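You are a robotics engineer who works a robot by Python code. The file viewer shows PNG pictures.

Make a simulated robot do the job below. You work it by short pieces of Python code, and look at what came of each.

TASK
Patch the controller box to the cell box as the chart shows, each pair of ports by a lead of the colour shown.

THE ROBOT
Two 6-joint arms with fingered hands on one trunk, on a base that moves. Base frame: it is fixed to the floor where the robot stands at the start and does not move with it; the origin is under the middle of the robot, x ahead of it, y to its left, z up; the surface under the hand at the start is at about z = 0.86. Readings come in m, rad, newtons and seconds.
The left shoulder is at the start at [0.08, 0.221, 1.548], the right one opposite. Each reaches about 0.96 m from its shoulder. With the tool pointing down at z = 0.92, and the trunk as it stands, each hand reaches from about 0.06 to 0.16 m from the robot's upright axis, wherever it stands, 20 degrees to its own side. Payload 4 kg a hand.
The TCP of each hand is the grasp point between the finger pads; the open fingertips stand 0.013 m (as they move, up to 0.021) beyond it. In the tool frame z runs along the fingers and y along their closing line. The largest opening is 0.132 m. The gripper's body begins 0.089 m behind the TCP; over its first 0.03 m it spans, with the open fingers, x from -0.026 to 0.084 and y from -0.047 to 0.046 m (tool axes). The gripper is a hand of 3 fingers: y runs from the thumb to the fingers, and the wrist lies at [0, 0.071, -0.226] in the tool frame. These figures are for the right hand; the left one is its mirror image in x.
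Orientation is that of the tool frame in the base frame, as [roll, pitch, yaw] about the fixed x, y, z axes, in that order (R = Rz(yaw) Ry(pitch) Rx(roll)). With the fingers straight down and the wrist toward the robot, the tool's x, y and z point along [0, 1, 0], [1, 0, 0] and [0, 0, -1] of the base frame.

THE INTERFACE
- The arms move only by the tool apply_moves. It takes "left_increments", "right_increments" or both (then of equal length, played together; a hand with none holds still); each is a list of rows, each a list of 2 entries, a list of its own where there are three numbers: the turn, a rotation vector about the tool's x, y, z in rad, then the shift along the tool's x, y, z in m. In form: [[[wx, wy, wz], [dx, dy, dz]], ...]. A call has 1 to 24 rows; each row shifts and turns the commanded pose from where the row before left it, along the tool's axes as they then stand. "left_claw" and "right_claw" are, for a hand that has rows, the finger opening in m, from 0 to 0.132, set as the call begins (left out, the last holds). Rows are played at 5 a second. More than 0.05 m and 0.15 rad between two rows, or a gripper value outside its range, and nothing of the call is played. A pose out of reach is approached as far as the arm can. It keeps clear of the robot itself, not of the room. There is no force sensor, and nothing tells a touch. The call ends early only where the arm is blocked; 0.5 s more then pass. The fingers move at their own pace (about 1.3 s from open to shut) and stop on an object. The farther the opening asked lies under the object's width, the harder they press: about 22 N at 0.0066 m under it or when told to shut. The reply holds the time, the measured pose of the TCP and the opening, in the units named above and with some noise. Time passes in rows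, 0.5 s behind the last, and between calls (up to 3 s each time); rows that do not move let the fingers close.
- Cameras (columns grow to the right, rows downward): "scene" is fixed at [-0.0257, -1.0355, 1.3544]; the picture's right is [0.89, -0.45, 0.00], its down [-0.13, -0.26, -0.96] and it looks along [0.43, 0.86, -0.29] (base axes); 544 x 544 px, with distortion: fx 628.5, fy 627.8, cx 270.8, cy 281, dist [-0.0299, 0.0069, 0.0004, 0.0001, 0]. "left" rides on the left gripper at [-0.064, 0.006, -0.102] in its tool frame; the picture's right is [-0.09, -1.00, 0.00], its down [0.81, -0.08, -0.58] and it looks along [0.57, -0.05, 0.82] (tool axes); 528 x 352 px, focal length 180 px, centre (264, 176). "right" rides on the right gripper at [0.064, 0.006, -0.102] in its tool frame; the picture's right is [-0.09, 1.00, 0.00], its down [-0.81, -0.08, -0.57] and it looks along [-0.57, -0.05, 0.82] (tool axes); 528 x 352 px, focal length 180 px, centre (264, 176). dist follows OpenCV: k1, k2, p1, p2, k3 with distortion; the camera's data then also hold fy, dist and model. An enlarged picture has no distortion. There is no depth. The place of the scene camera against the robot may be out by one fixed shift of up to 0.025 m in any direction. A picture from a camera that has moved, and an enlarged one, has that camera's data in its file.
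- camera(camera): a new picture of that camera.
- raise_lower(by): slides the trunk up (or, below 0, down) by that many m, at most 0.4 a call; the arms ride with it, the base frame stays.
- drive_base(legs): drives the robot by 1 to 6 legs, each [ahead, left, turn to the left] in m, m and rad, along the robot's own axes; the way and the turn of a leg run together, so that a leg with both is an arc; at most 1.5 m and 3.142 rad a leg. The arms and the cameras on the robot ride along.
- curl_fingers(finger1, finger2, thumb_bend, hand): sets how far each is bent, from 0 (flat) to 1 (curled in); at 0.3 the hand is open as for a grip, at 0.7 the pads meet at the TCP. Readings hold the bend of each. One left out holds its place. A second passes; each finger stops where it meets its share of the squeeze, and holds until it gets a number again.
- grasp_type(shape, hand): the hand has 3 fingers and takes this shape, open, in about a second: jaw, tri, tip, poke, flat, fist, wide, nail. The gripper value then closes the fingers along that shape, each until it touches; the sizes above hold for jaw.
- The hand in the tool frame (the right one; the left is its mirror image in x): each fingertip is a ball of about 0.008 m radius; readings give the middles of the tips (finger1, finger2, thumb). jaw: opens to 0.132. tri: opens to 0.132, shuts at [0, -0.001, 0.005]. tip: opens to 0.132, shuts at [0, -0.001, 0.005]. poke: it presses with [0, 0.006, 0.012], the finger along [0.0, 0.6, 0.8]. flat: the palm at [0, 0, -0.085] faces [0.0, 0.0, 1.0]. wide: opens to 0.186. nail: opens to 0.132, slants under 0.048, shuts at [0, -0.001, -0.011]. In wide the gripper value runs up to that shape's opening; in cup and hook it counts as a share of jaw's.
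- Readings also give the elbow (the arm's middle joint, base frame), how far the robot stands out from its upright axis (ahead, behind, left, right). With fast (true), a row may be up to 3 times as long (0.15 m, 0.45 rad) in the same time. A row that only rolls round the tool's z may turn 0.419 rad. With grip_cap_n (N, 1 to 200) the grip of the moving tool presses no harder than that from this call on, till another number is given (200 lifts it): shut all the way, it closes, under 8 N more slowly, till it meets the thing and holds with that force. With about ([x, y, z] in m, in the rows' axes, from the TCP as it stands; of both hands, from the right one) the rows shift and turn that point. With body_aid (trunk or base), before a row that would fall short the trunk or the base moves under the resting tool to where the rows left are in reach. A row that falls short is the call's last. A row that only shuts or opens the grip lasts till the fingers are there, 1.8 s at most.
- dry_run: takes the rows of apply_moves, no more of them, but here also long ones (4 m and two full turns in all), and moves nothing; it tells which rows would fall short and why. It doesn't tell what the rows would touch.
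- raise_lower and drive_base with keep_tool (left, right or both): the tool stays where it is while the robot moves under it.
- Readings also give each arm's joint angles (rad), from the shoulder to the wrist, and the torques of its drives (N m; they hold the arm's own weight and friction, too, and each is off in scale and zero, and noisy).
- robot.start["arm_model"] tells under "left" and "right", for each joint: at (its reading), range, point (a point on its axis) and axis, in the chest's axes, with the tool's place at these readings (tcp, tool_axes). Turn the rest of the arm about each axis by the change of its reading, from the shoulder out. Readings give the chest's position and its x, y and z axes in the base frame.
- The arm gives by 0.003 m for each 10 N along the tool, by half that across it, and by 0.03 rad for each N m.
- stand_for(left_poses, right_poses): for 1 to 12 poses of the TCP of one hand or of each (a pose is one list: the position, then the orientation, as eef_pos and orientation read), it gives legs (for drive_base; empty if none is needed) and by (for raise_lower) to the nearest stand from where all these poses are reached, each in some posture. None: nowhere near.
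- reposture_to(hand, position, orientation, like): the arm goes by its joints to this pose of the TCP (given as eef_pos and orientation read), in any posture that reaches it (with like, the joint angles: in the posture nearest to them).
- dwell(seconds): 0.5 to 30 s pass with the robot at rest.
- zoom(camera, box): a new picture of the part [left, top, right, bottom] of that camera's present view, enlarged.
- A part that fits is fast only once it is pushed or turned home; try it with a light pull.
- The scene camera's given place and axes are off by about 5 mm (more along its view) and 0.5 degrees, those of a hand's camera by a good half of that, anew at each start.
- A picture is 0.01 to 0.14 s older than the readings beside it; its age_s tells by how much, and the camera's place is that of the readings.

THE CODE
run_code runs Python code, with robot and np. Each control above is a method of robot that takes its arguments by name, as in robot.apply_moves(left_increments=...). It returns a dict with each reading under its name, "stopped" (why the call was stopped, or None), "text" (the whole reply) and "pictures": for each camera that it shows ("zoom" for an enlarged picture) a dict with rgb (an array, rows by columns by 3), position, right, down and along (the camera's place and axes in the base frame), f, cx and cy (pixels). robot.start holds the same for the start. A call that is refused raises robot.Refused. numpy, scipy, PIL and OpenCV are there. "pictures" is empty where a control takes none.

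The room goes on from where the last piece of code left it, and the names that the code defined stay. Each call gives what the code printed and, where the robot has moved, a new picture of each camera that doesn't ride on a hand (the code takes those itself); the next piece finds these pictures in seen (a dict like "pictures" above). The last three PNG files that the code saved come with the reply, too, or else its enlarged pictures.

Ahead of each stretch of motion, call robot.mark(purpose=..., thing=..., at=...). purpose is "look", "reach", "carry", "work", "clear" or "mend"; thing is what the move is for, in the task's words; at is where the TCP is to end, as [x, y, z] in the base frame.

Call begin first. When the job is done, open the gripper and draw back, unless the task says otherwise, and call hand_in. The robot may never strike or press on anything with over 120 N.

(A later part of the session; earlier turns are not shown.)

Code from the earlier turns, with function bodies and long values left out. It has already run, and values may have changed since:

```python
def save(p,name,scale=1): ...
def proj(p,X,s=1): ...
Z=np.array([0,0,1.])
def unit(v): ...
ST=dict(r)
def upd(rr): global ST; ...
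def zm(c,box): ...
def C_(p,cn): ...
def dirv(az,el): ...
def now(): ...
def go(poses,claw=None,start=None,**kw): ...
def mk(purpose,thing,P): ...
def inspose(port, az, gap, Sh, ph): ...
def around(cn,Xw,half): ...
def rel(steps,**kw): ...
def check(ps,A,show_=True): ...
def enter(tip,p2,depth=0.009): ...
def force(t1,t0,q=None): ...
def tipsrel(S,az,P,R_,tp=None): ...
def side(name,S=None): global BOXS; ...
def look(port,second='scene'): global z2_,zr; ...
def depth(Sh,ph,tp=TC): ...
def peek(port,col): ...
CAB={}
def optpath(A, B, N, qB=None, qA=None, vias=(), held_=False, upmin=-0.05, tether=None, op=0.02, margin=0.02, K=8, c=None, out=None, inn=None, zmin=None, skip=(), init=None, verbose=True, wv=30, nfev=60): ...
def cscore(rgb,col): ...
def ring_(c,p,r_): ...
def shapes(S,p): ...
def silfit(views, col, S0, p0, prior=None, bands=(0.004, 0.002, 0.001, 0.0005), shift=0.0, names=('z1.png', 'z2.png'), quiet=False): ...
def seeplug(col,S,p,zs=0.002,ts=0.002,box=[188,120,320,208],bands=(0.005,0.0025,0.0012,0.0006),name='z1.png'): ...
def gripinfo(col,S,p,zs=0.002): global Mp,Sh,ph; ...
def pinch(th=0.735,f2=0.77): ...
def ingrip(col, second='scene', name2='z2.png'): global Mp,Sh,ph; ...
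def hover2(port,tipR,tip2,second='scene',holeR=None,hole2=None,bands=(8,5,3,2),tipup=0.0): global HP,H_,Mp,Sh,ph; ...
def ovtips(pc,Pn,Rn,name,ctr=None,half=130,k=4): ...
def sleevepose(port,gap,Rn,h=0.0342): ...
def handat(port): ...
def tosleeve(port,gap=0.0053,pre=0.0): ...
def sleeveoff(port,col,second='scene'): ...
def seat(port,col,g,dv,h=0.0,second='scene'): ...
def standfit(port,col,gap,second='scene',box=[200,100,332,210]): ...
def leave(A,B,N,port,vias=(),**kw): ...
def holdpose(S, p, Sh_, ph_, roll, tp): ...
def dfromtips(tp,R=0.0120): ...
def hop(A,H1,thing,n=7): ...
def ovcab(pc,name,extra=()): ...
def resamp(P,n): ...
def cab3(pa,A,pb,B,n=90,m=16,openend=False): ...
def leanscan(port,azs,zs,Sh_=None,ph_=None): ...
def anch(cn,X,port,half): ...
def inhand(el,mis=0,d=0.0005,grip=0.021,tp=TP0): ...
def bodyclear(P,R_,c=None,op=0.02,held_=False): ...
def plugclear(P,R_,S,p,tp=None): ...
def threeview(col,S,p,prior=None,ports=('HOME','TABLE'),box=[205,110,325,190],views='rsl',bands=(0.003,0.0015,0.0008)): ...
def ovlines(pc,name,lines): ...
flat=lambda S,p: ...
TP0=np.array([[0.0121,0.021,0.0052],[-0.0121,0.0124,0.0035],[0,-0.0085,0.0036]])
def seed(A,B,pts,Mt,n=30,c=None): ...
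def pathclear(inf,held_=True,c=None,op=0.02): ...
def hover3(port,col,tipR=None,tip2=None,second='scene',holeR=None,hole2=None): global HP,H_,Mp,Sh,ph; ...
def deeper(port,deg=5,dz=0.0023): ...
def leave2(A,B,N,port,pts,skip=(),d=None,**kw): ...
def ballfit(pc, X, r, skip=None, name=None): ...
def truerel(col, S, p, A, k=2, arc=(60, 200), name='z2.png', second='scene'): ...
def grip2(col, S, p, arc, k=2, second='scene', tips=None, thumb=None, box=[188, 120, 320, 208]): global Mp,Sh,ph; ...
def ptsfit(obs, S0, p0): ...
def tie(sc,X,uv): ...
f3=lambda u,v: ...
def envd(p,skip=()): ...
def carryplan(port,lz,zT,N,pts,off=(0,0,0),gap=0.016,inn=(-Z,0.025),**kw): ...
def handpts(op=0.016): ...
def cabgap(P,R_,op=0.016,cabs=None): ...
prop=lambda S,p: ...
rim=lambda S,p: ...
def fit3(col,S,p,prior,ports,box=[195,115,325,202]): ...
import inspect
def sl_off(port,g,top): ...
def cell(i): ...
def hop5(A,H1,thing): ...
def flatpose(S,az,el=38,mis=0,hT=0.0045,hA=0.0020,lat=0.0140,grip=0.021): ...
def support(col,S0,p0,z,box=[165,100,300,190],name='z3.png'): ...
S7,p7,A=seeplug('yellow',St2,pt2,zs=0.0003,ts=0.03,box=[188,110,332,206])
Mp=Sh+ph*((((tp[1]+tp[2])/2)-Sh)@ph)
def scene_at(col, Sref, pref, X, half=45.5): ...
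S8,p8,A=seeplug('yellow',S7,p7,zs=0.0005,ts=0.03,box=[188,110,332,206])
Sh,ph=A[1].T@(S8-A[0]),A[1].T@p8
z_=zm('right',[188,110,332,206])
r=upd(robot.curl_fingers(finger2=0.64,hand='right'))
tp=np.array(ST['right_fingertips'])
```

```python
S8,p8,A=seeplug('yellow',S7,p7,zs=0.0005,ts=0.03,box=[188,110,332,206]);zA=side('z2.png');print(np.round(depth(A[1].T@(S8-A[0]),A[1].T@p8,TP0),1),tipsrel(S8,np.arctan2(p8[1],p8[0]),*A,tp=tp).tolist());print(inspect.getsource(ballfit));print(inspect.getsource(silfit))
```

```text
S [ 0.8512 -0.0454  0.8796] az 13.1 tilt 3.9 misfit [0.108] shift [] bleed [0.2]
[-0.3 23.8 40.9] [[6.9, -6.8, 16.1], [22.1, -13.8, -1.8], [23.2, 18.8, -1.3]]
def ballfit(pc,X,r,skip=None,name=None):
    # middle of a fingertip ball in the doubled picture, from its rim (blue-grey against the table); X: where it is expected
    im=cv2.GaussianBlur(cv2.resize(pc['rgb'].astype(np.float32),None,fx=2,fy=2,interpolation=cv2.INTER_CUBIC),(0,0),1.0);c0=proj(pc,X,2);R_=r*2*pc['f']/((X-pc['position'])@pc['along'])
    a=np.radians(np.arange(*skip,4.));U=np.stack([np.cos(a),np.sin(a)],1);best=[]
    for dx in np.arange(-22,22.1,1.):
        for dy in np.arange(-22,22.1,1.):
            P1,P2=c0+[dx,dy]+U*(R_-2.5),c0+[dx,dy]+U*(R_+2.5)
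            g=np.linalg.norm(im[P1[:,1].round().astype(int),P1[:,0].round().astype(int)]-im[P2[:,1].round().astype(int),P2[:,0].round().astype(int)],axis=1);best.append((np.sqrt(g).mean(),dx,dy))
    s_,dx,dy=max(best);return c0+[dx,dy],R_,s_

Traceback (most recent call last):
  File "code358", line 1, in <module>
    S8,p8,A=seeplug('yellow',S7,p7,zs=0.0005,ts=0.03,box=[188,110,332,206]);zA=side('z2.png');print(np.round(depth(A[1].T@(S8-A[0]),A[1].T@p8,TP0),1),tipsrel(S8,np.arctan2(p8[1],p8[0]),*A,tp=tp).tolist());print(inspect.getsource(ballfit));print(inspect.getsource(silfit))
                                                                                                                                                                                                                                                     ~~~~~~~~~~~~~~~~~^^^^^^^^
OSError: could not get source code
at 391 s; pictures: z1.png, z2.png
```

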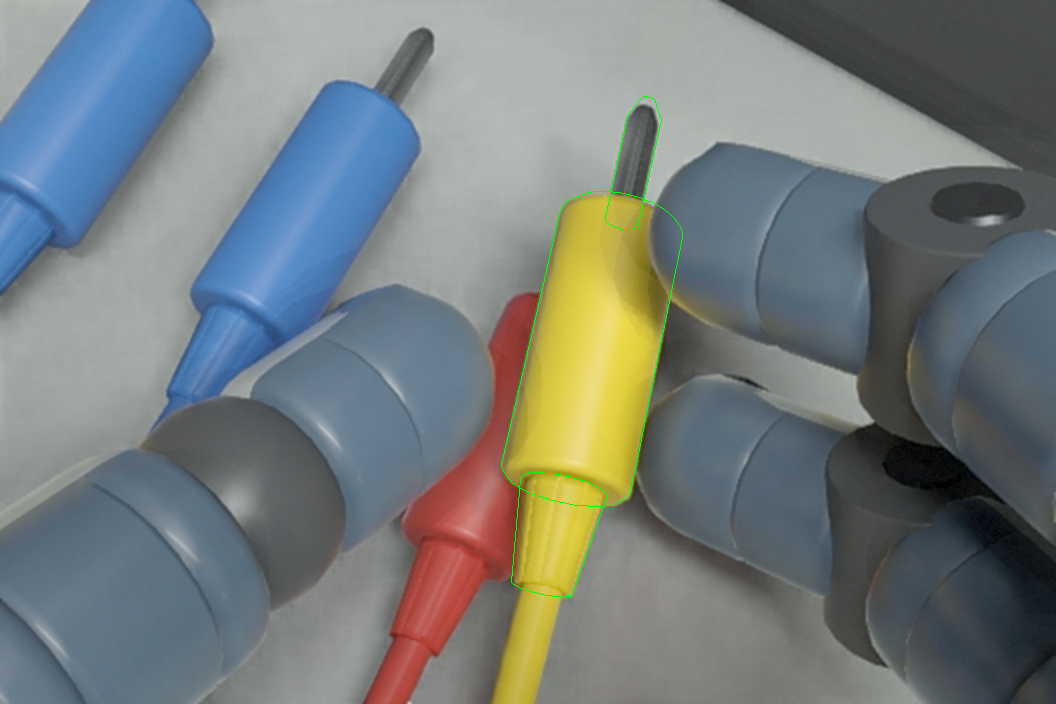

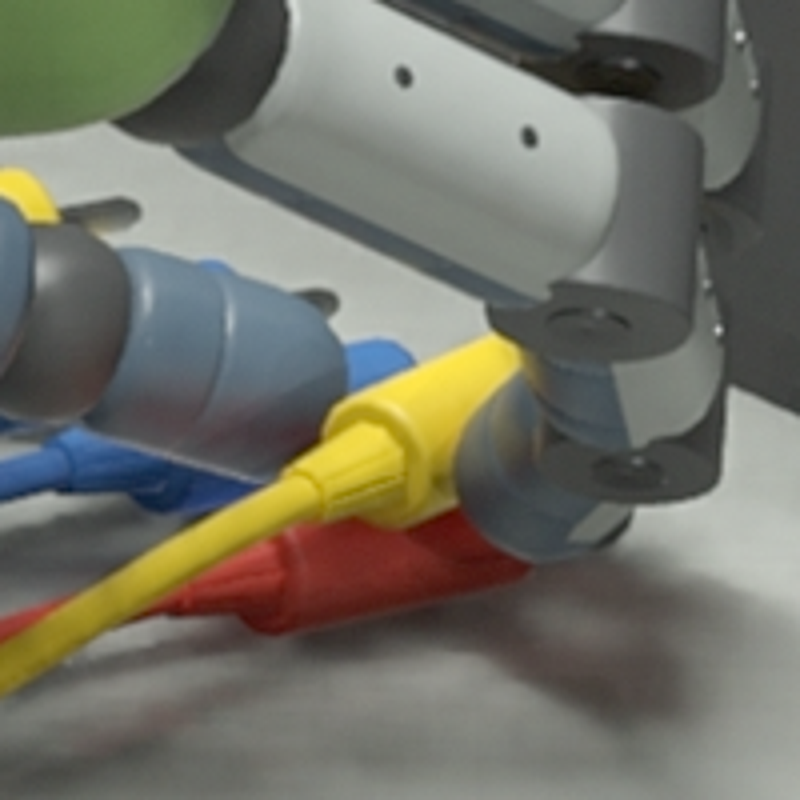

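```python
S9=truerel('yellow',S8,p8,A,k=1,arc=(75,200));print((S9-S8)*1e3,np.round(depth(A[1].T@(S9-A[0]),A[1].T@p8,TP0),1))
```

```text
hand is -1.0 mm nearer along the ray, left over 4.7, edge 6.0
[ 0.5076 -0.0628 -0.8039] [ 0.6 24.2 40.9]
at 391 s; pictures: z2.png
```

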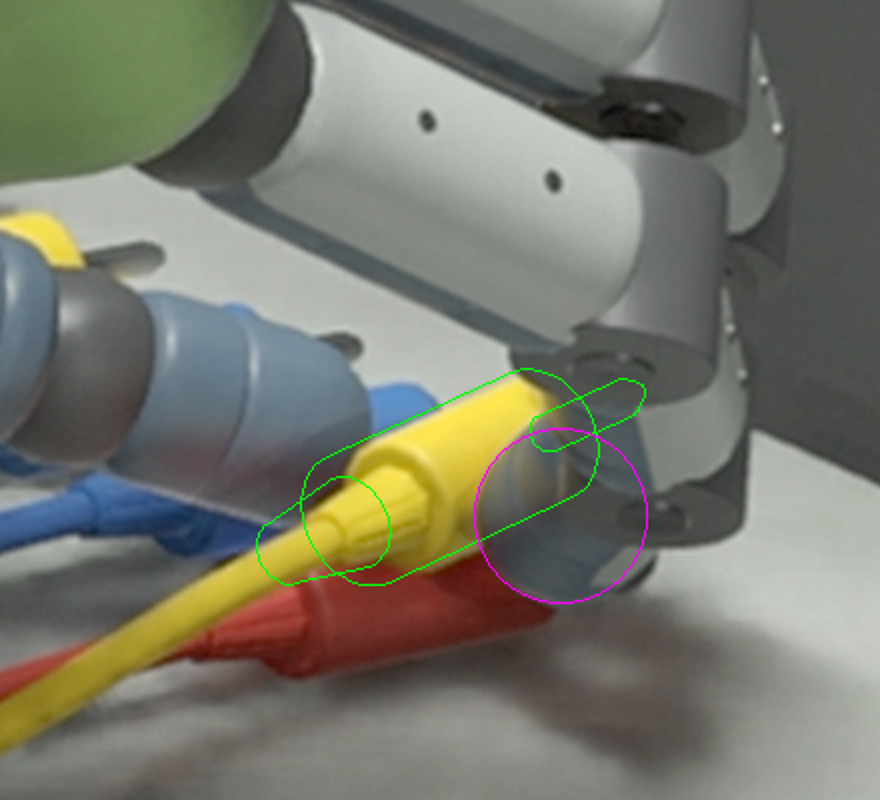

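```python
def eyedepth(S,p,A,off,k=1,tp=None,at=-0.0282):
    # off: pixel offset (4x scene crop) of a point on the plug's axis from a fingertip's middle
    sc=C_(around('scene',S,45.5),'scene');tp=np.array(ST['right_fingertips']) if tp is None else tp;X=A[0]+A[1]@tp[k];v=unit(S-(A[0]+A[1]@np.array([0.064,0.006,-0.102])))
    f=lambda t:(proj(sc,S+p*at+v*t,2)-proj(sc,X,2))*2-np.array(off);J=(f(0.001)-f(0));t=-(J@f(0))/(J@J)*0.001;print('along the ray %.1f mm, px per mm'%(t*1e3),np.round(J,1),'left over px',np.round(f(t),1));return S+v*t
S9=eyedepth(S8,p8,A,(-165,-11));print(np.round(depth(A[1].T@(S9-A[0]),A[1].T@p8,TP0),1))
S9=eyedepth(S8,p8,A,(325-563,535-521),at=-0.038);print(np.round(depth(A[1].T@(S9-A[0]),A[1].T@p8,TP0),1))
```

```text
along the ray 1.4 mm, px per mm [4.6 8.2] left over px [ 3.4 -1.9]
[ 1.  24.4 40.9]
along the ray 0.6 mm, px per mm [4.7 8.2] left over px [ 3.6 -2.1]
[ 0.3 24.1 40.9]
at 391 s; pictures: 1663_zoom.png, 1665_zoom.png
```

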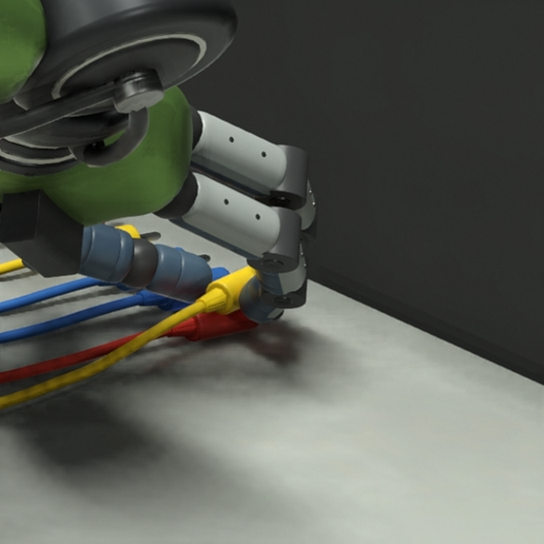

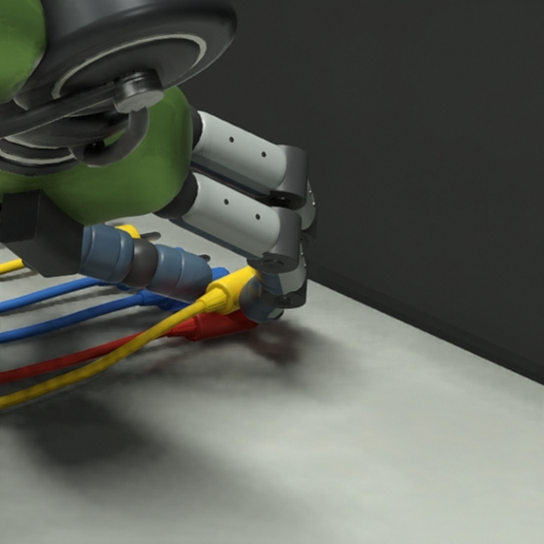

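```python
rel([unit(p8*[1,1,0])*0.003+Z*0.0002]);S8b,p8b,A=seeplug('yellow',S8,p8,zs=0.0003,ts=0.03,box=[188,110,332,206],name='z3.png');print(np.round(depth(A[1].T@(S8b-A[0]),A[1].T@p8b,TP0),1))
r=upd(robot.curl_fingers(finger2=0.72,thumb_bend=0.695,hand='right'));print(r['right_bend'],r['right_fingertips'])
```

```text
t 391.2 None moved [2.0155 2.2359 1.0477] asked [2.9223 0.6785 0.2   ] [[0.0123, 0.0207, 0.0062], [-0.012, 0.018, 0.0048], [-0.0005, -0.0112, 0.0051]] [0.62, 0.64, 0.69] [0.95, 20.37, -1.27, 7.55, 0.62, 0.5, -0.03]
S [ 0.8501 -0.0435  0.8798] az 14.1 tilt 3.4 misfit [0.119] shift [] bleed [0.4]
[ 0.2 20.6 40.3]
[0.62, 0.68, 0.68] [[0.0123, 0.0207, 0.0062], [-0.012, 0.0112, 0.0052], [0.0, -0.0124, 0.0043]]
at 392 s; pictures: scene, z3.png
```

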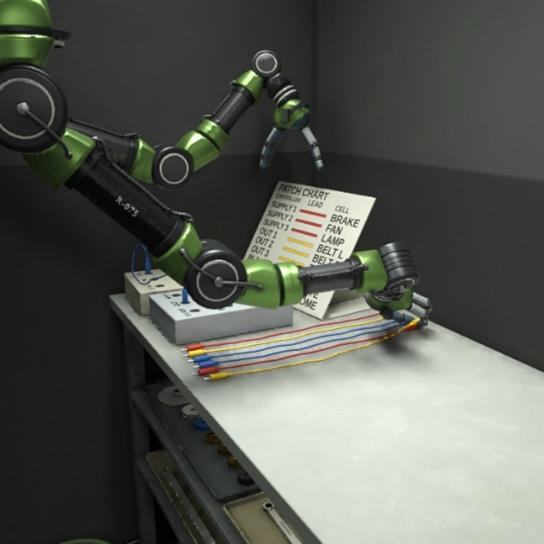

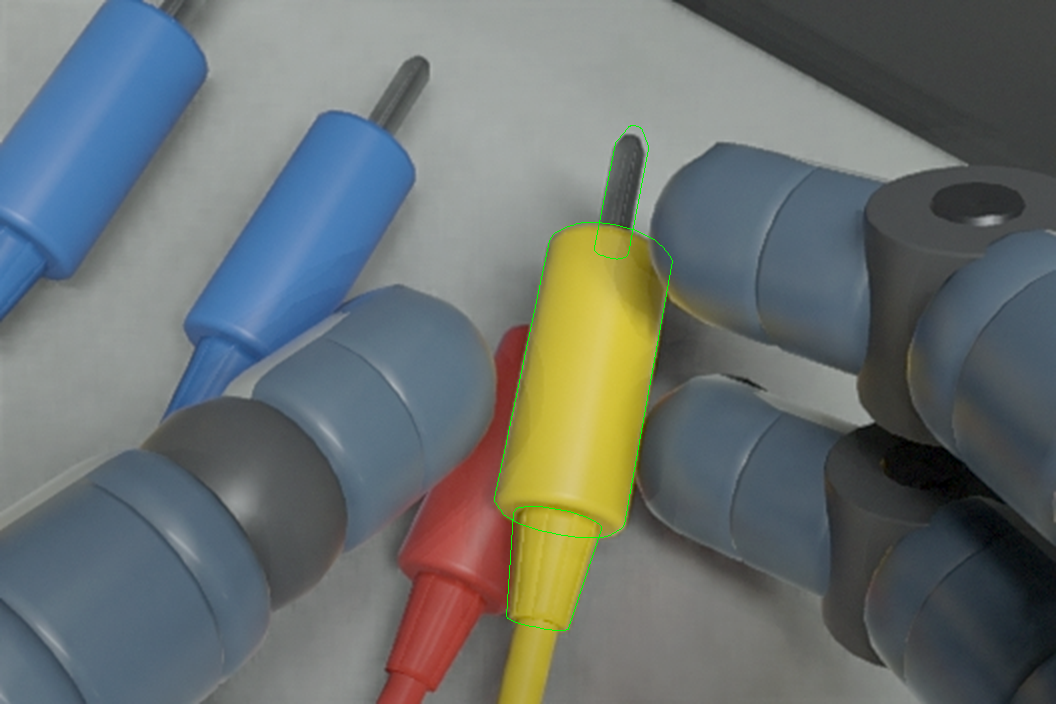

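```python
def held(col,S,p,zs=0.001):
    global Sh,ph,Mp,tp,A
    tp=np.array(ST['right_fingertips']);S8,p8,A=seeplug(col,S,p,zs=zs,ts=0.03,box=[188,110,332,206]);zA=side('z2.png',S8-p8*0.018);Sh,ph=A[1].T@(S8-A[0]),A[1].T@p8;Mp=Sh+ph*((((tp[1]+tp[2])/2)-Sh)@ph)
    print(tp.tolist(),'tip distance %.1f'%(np.linalg.norm(tp[1]-tp[2])*1e3),np.round(depth(Sh,ph,tp),1),'axial %.1f'%((tp[2]-tp[1])@ph*1e3),'finger 1 over shoulder %.1f'%((Sh-tp[0])@ph*1e3-8.4));return S8,p8
S9,p9=held('yellow',S8b,p8b)
```

```text
S [ 0.8483 -0.0396  0.8804] az 12.1 tilt 6.6 misfit [0.096] shift [] bleed [0.3]
[[0.0123, 0.0207, 0.0062], [-0.012, 0.0112, 0.0052], [0.0, -0.0124, 0.0043]] tip distance 26.5 [-0.4 19.5 43.5] axial -0.1 finger 1 over shoulder -7.6
at 392 s; pictures: z1.png, z2.png
```

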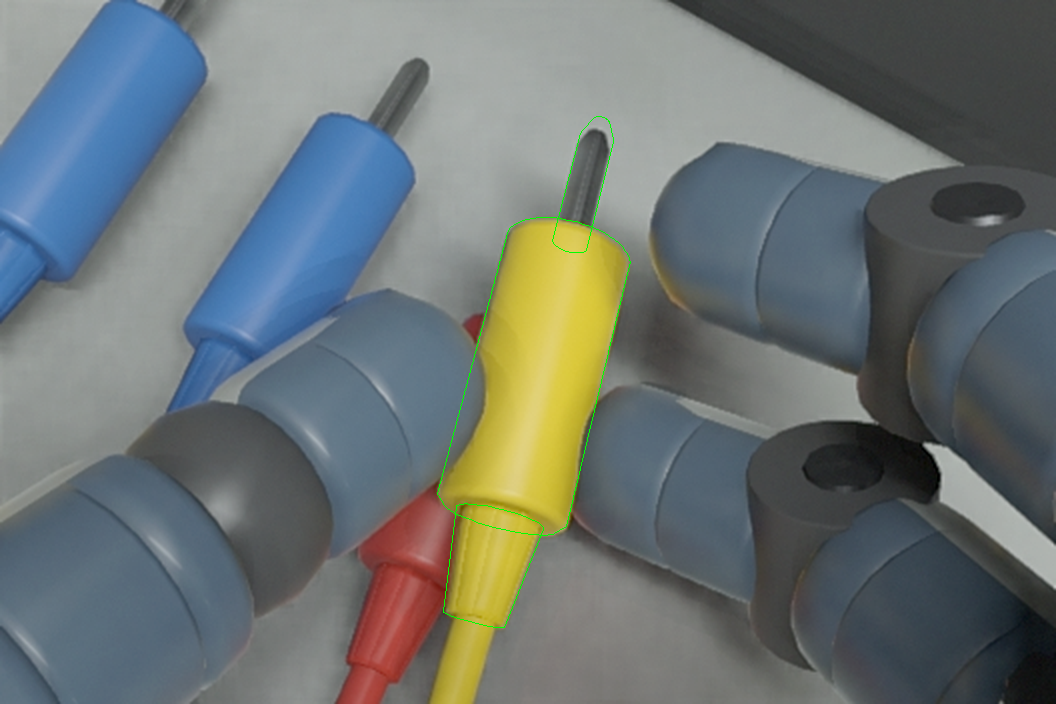

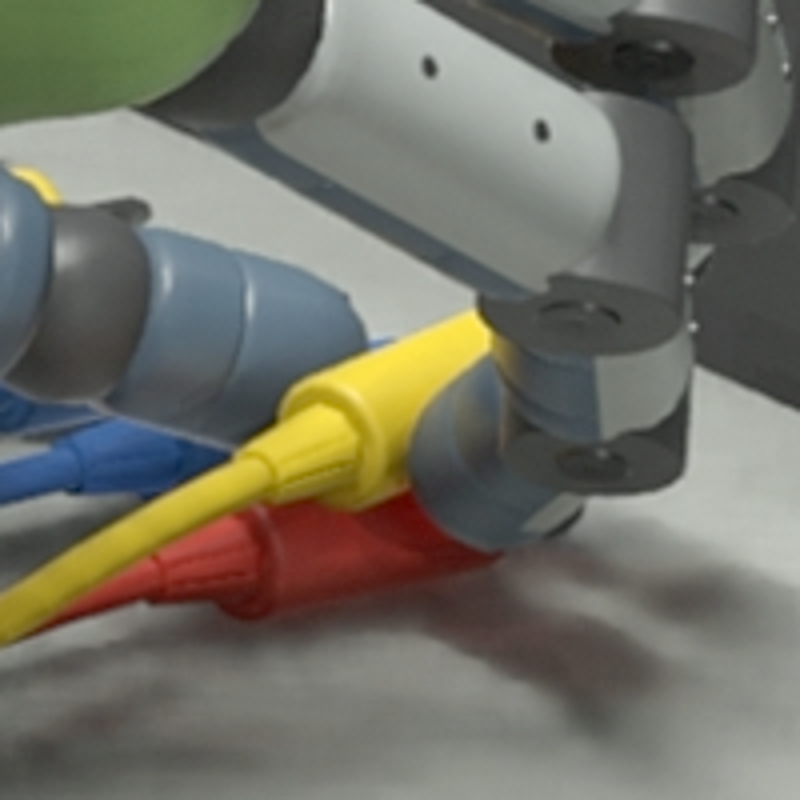

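```python
print(np.round(CAB['blue1'],3).tolist())
CAB['yel6']=np.array([[0.47,0.253,0.958],[0.462,0.258,0.98],[0.44,0.275,0.99],[0.425,0.31,0.975],[0.435,0.36,0.945],[0.47,0.41,0.93],[0.50,0.46,0.935],[0.505,0.49,0.97],[0.48,0.48,1.0],[0.465,0.462,0.98]])
leanscan('BELT R',range(-35,-81,-15),(1.33,))
A=now();B=inspose('BELT R',-50,0.016,Sh,ph);print(bodyclear(*B,held_=True));V=[[0.72,-0.025,0.985],[0.52,0.04,1.02]]
Q0=seed(A,B,[(A[0]+A[1]@Mp+[-0.005,0,0.03],0.0),(V[0],0.3),(V[1],0.75),([0.40,0.125,1.0],1)],Mp)
ps,inf=optpath(A,B,24,held_=True,init=Q0,vias=V,wv=12,upmin=-0.05,out=((-0.25,0,1),0.02),inn=((0,0.2,-1),0.025),margin=0.025)
print(np.round([p+R_@Mp for p,R_ in ps][::2],3).tolist());print([round(float(np.degrees(np.arcsin((R_@ph)[2])))) for p,R_ in ps][::2]);pathclear(inf);print(np.round(inf['Q'][::6],2));print(check(ps,A))
```

```text
[[0.396, 0.194, 0.957], [0.391, 0.2, 0.977], [0.378, 0.218, 0.976], [0.368, 0.235, 0.965], [0.361, 0.252, 0.952], [0.354, 0.271, 0.942], [0.347, 0.292, 0.934], [0.349, 0.313, 0.928], [0.351, 0.335, 0.924], [0.353, 0.358, 0.922], [0.355, 0.381, 0.922], [0.357, 0.404, 0.922], [0.36, 0.43, 0.93], [0.362, 0.455, 0.955], [0.372, 0.475, 0.98], [0.386, 0.47, 0.985], [0.391, 0.46, 0.96]]
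-35 [(1.33, np.float64(0.09))] q7 2.62 plugs 24 chart 184 {}
-50 [(1.33, np.float64(0.18))] q7 2.70 plugs 30 chart 204 {}
-65 [(1.33, np.float64(0.09))] q7 2.78 plugs 35 chart 230 {}
-80 -
([-0.0, 0.08, 0.0, 2.04, 1.24, -1.75, 2.83], 0.17, {'cell': 15, 'plugs': 28, 'cables': 39})
{'cost': 0.49, 'pen': {'len': 0.11, 'rot': 0.09, 'q': 0.08, 'acc': 0.12, 'qacc': 0.08}, 'clear': {'table': 0.03, 'cell': 0.038, 'plugs': 0.035}, 'wmax': 0.094, 'vmax': 0.031, 'upmin': -0.0, 'end': [0.147, 0.003]}
[[0.828, -0.044, 0.885], [0.814, -0.042, 0.913], [0.788, -0.038, 0.938], [0.748, -0.031, 0.966], [0.698, -0.019, 0.988], [0.642, -0.003, 1.004], [0.582, 0.018, 1.014], [0.525, 0.043, 1.02], [0.473, 0.071, 1.02], [0.432, 0.1, 1.014], [0.404, 0.121, 1.002], [0.396, 0.132, 0.976]]
[6, 1, -5, -13, -22, -31, -41, -51, -61, -70, -79, -88]
table [10, 17, 30, 43, 54, 67, 80, 92, 99, 99, 94, 87, 81, 77, 75, 74, 75, 78, 81, 86, 91, 96, 98, 83, 75]
cell [99, 99, 99, 99, 99, 99, 99, 99, 99, 99, 99, 99, 99, 99, 99, 95, 86, 78, 70, 64, 59, 51, 38, 24, 16]
plugs [99, 99, 99, 99, 99, 99, 99, 99, 99, 99, 99, 99, 99, 98, 81, 71, 67, 69, 78, 81, 63, 48, 35, 29, 28]
[[ 0.16  0.69  0.    0.92  0.84 -1.4   0.4 ]
 [ 0.18  0.62  0.    1.29  0.98 -1.64  1.02]
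 [ 0.19  0.43  0.    1.81  1.18 -1.83  1.88]
 [ 0.1   0.21  0.    2.12  1.3  -1.84  2.56]
 [-0.    0.08  0.    2.04  1.24 -1.75  2.83]]
right 24 rows; far: [] min margin 0.15 max step 0.15 end q [-0.    0.08  0.    2.04  1.24 -1.75  2.83]
right clear {'table': (0.017, 0, 2), 'back': (0.052, 0, 0), 'left': (0.36, 23, 2), 'cell': (0.023, 23, 0), 'ctrl': (0.15, 23, 2), 'chart': (0.098, 7, 2)}
every row is in reach
True
at 392 s; pictures: scene, 1675_zoom.png
```

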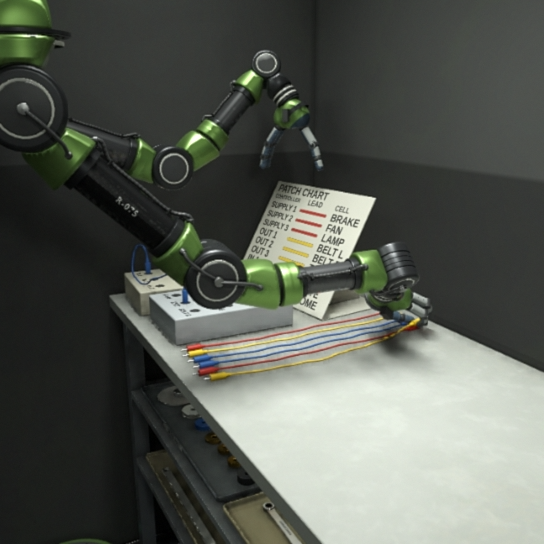

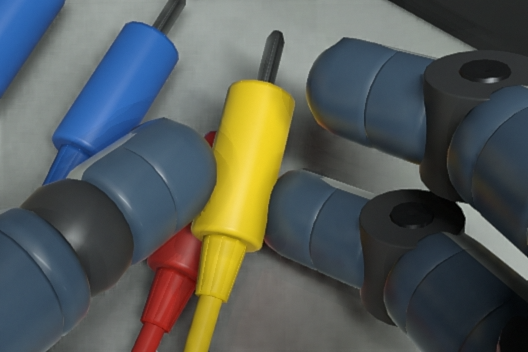

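```python
mk('carry','second yellow lead, plug to BELT R',B[0]);r=upd(robot.raise_lower(by=0.09));print(r['time'],r['stopped'],r['chest position'],r['right_fingertips'])
```

```text
394.3 None [0.0057, 0.1673, 1.4205] [[0.0123, 0.0207, 0.0062], [-0.012, 0.0112, 0.0052], [-0.0001, -0.0114, 0.004]]
at 394 s; pictures: scene
```

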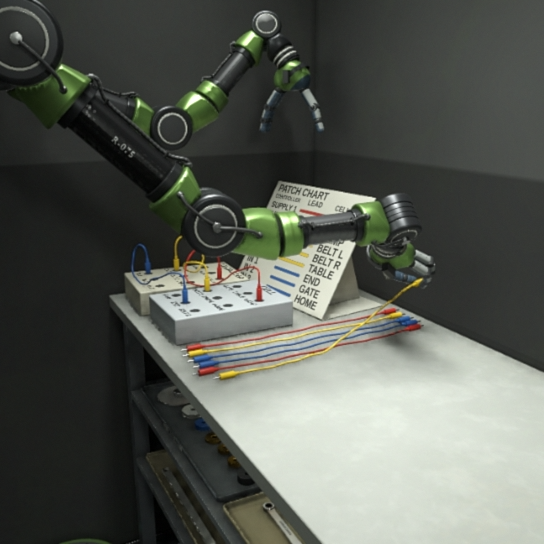

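```python
Pn,Rn=now();S9,p9=held('yellow',Pn+Rn@Sh,Rn@ph,zs=0.002)
```

```text
S [ 0.8486 -0.0407  0.9718] az 13.0 tilt 12.4 misfit [0.126] shift [] bleed [0.3]
[[0.0123, 0.0207, 0.0062], [-0.012, 0.0112, 0.0052], [-0.0001, -0.0114, 0.004]] tip distance 25.6 [ 0.1 19.8 49.3] axial 0.5 finger 1 over shoulder -8.8
at 394 s; pictures: z1.png, z2.png
```

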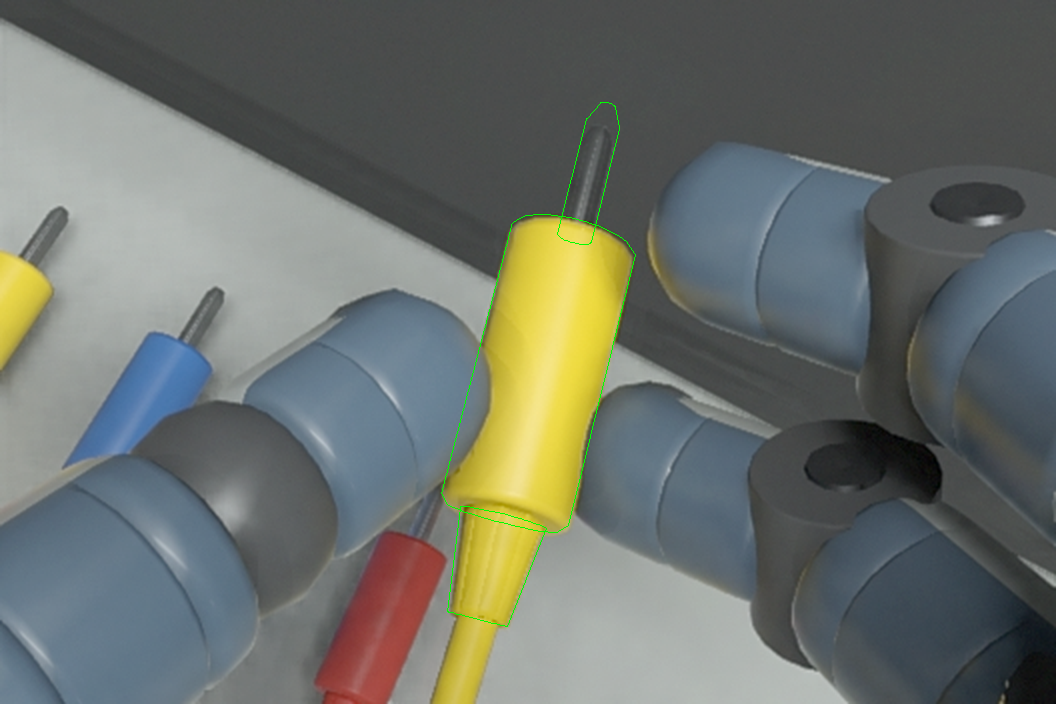

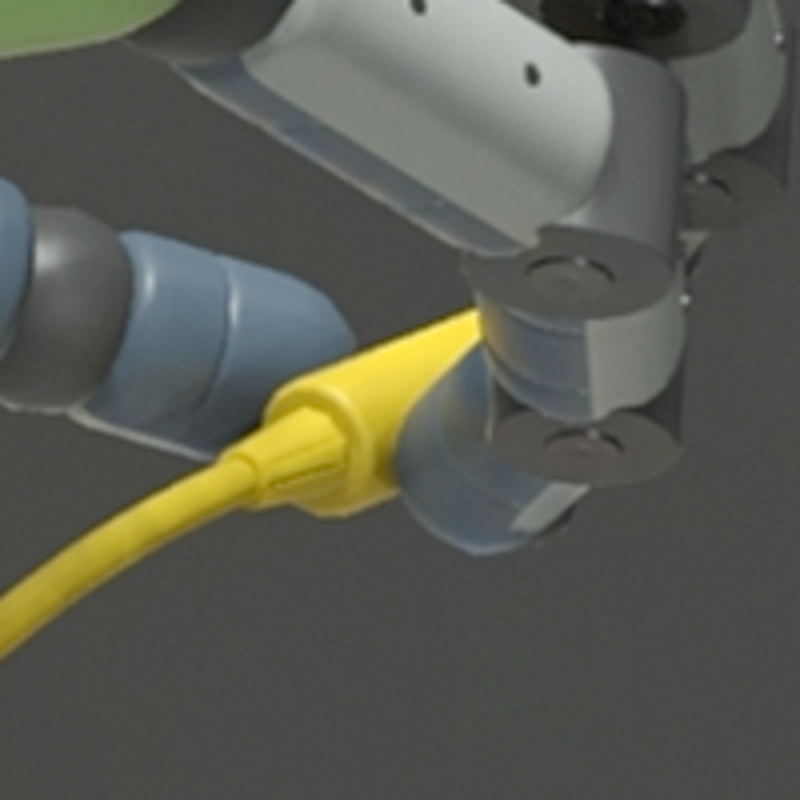

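```python
A=now();pw=dirv(np.radians(13),np.radians(5));print(pw);ph=A[1].T@pw;Sh=Mp+ph*0.0198;print(np.round(depth(Sh,ph,tp),1))
B=inspose('BELT R',-50,0.016,Sh,ph);print(bodyclear(*B,held_=True));V=[[0.70,-0.025,1.0],[0.52,0.04,1.02]]
Q0=seed(A,B,[(V[0],0.3),(V[1],0.75),([0.40,0.125,1.0],1)],Mp)
ps,inf=optpath(A,B,21,held_=True,init=Q0,vias=V,wv=12,upmin=-0.05,inn=((0,0.2,-1),0.025),margin=0.025)
print(np.round([p+R_@Mp for p,R_ in ps][::2],3).tolist());pathclear(inf)
if check(ps,A):
    mk('carry','second yellow lead, plug to BELT R',B[0]);go(ps,start=A);print(ST['right_fingertips'])
```

```text
[0.9707 0.2241 0.0872]
[ 0.1 19.8 41.9]
([-0.02, 0.01, 0.0, 1.87, 1.18, -1.66, 2.59], 0.34, {'cell': 15, 'plugs': 28, 'cables': 39})
{'cost': 0.5, 'pen': {'len': 0.11, 'rot': 0.09, 'q': 0.07, 'acc': 0.12, 'qacc': 0.09}, 'clear': {'cell': 0.04, 'plugs': 0.036}, 'wmax': 0.104, 'vmax': 0.033, 'upmin': -0.03, 'end': [0.142, -0.028]}
[[0.823, -0.044, 0.969], [0.789, -0.041, 0.978], [0.747, -0.034, 0.988], [0.692, -0.021, 0.999], [0.632, -0.003, 1.009], [0.57, 0.021, 1.016], [0.511, 0.05, 1.02], [0.459, 0.081, 1.019], [0.42, 0.109, 1.01], [0.398, 0.127, 0.992], [0.396, 0.133, 0.968]]
cell [99, 99, 99, 99, 99, 99, 99, 99, 99, 99, 99, 99, 98, 89, 81, 72, 65, 59, 52, 40, 25, 16]
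plugs [99, 99, 99, 99, 99, 99, 99, 99, 99, 99, 99, 90, 75, 67, 67, 73, 86, 66, 50, 36, 29, 29]
right 21 rows; far: [] min margin 0.15 max step 0.14 end q [-0.02  0.01  0.    1.87  1.18 -1.66  2.59]
right clear {'table': (0.084, 20, 0), 'back': (0.057, 0, 0), 'left': (0.36, 20, 2), 'cell': (0.024, 20, 0), 'ctrl': (0.15, 20, 2), 'chart': (0.103, 5, 2)}
every row is in reach
t 400.0 err [-0.5443 -0.6595 -0.9517] mm [ 0.0023 -0.008  -0.0015] w 0.019 cz 1.4204
[[0.0123, 0.0207, 0.0062], [-0.012, 0.0112, 0.0052], [-0.0001, -0.0114, 0.004]]
at 400 s; pictures: scene, 1684_zoom.png
```

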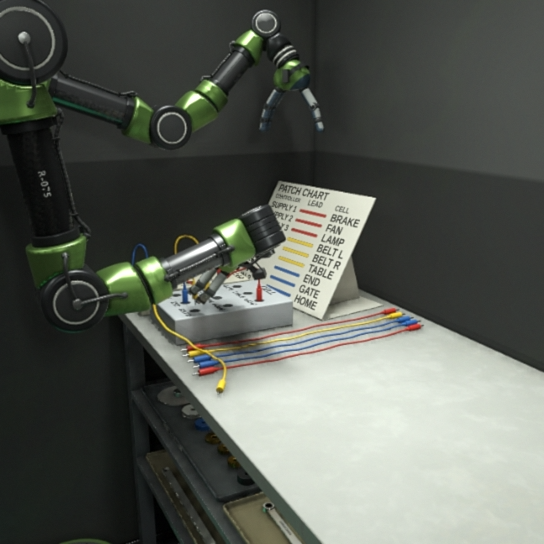

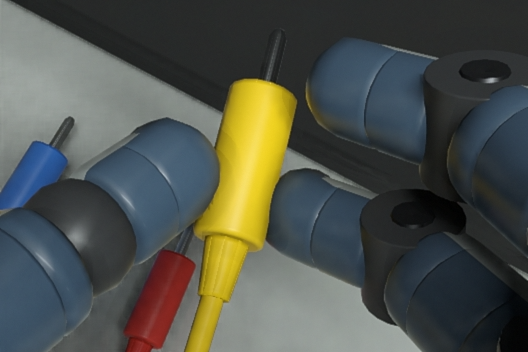

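```python
save(around('scene',np.array([0.42,0.08,0.95]),95),'z3.png',2);look('BELT R')
```

```text
crop origin (386, 412)
at 400 s; pictures: z3.png, z1.png, z2.png
```

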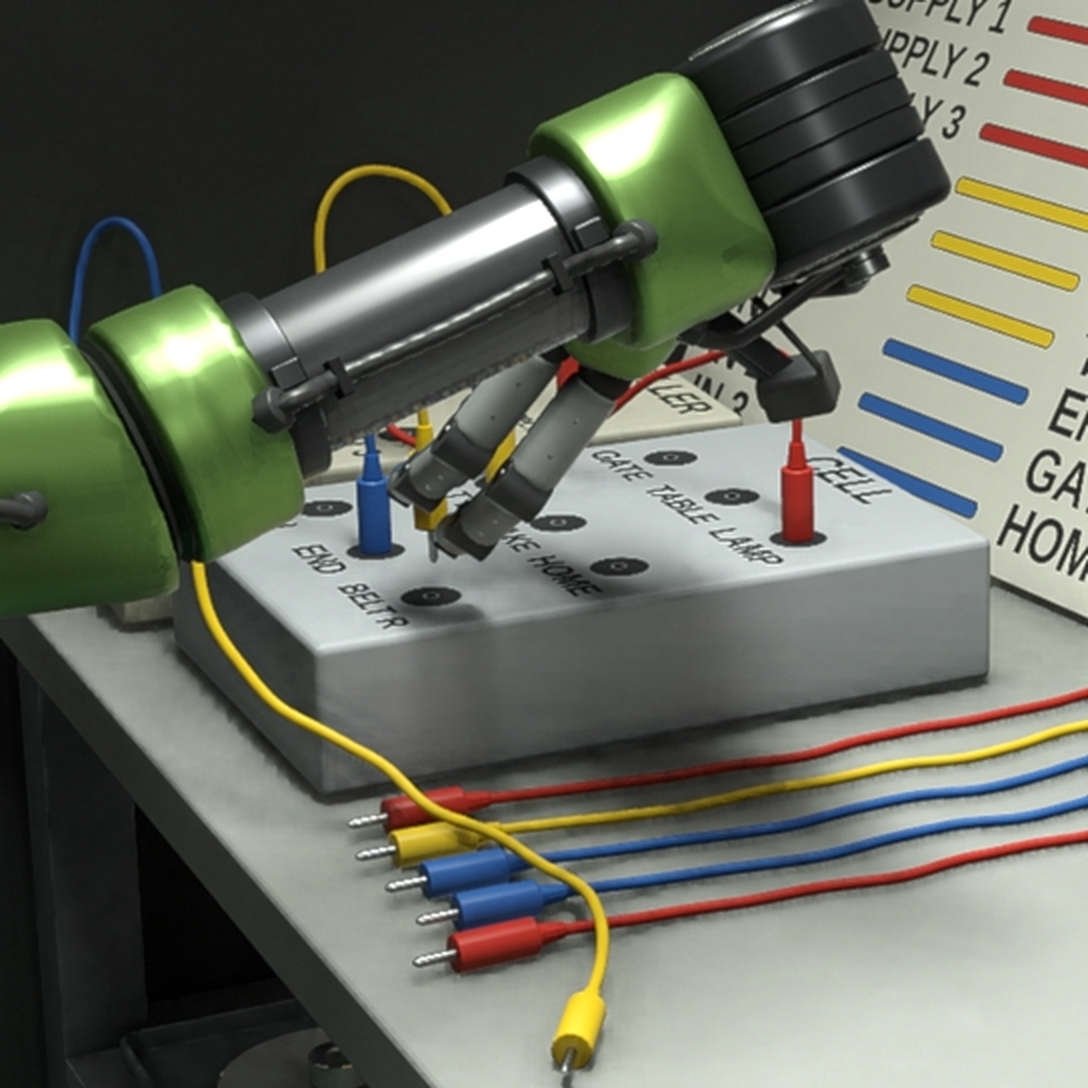

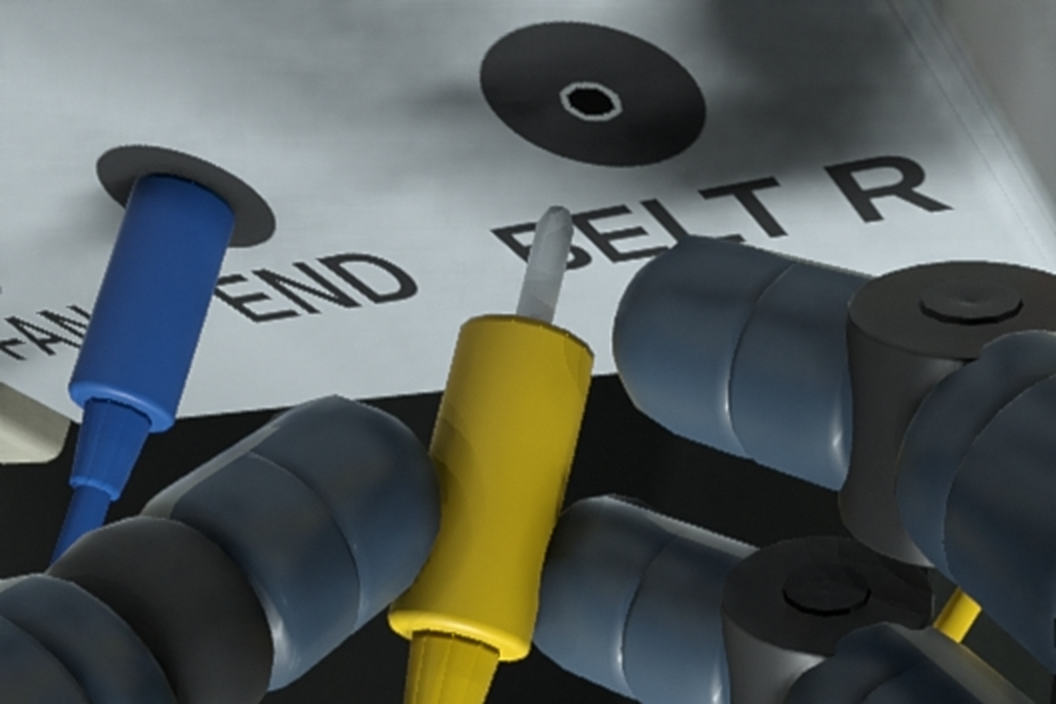

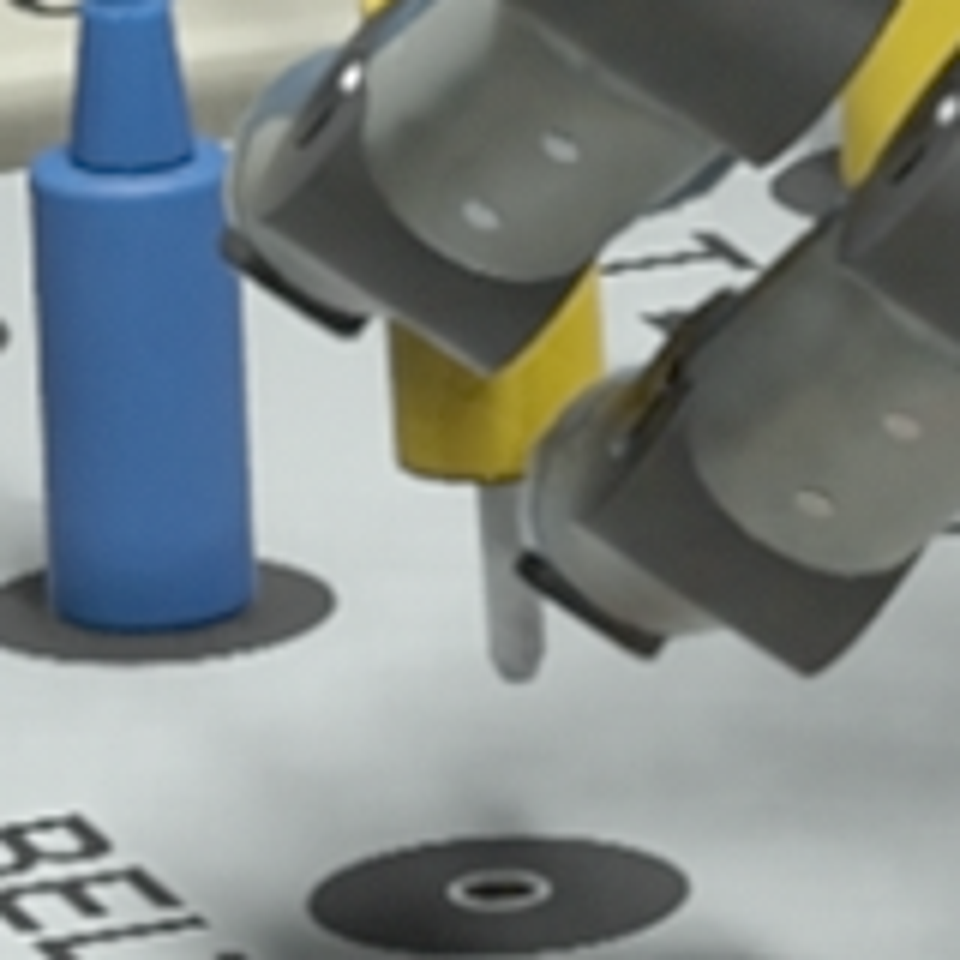

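```python
tip,p2=hover2('BELT R',(557,207),(386+517/3,412+684/3))
```

```text
ports ['FAN', 'END', 'BELT R', 'BELT L', 'BRAKE'] [ 0.0004 -0.0011 -0.0001  0.0004  0.0002  0.0007] res 0.3
tip by eye [ 1.5571 -0.3247 12.7286] 0.1
tip [ 1.5549 -0.6067 12.5884] p [ 0.023  -0.0141 -0.9996] fit 0.21 [[43, 8, 35], [18, 12, 25]] d,grip,angle [-0.7 19.7 43.3] finger 1 over shoulder -7.1
at 400 s; pictures: z1.png, z2.png
```

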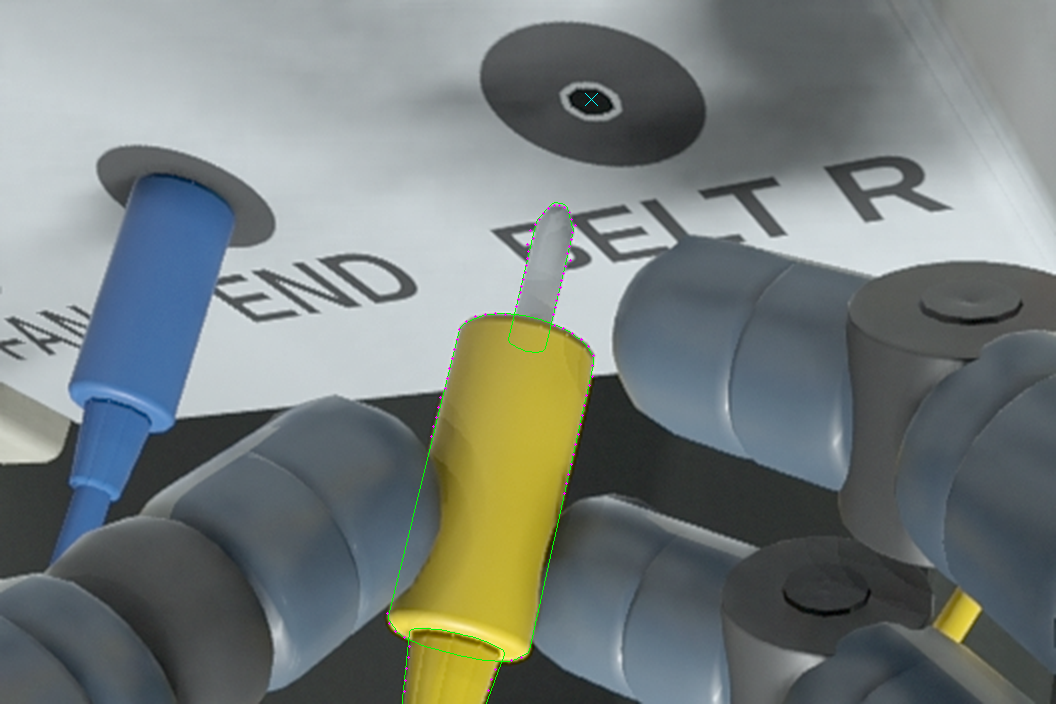

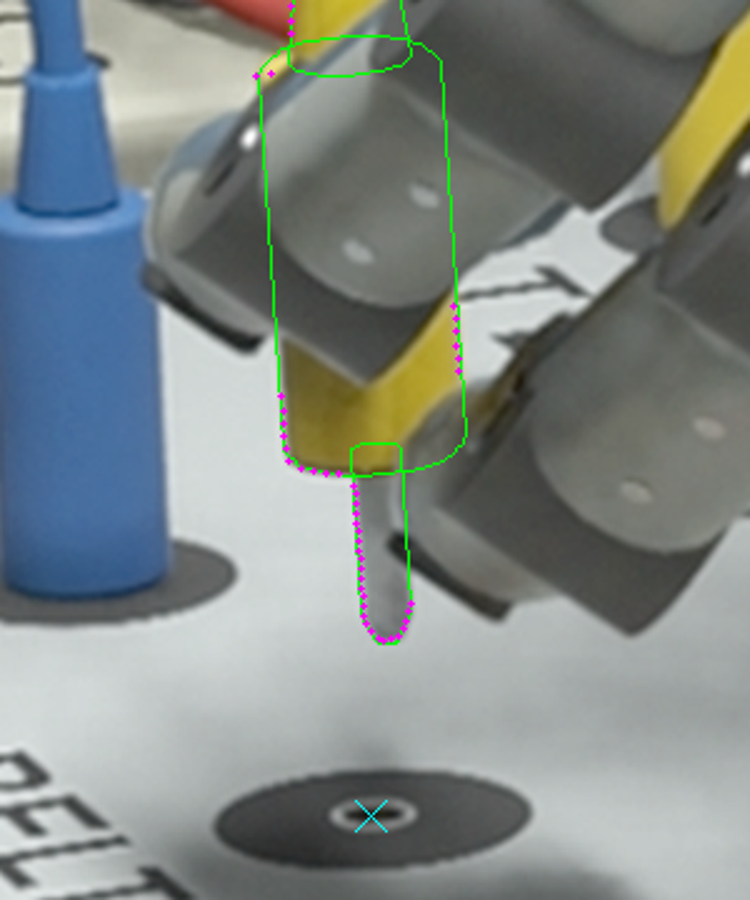

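```python
mk('work','yellow plug into BELT R',HP[0]-tip-[0,0,0.007]);t0=ST['right_joint torques'];enter(tip,p2,depth=0.0068);print(force(ST['right_joint torques'],t0));g=peek('BELT R','yellow')
```

```text
t 401.5 err [-0.158  -0.6414  2.7516] mm [-0.0036  0.0015 -0.0011] w 0.019 cz 1.4205
[[0.0123, 0.0207, 0.0062], [-0.012, 0.0112, 0.0052], [-0.0001, -0.0114, 0.004]] [1.71, 7.66, -1.28, 6.47, 0.43, 0.28, -0.03]
[-0.1285 -1.5551 -1.4389]
gap by scene [10.3, 10.0, 11.2] ring 0.61
at 401 s; pictures: scene, z1.png, z2.png
```

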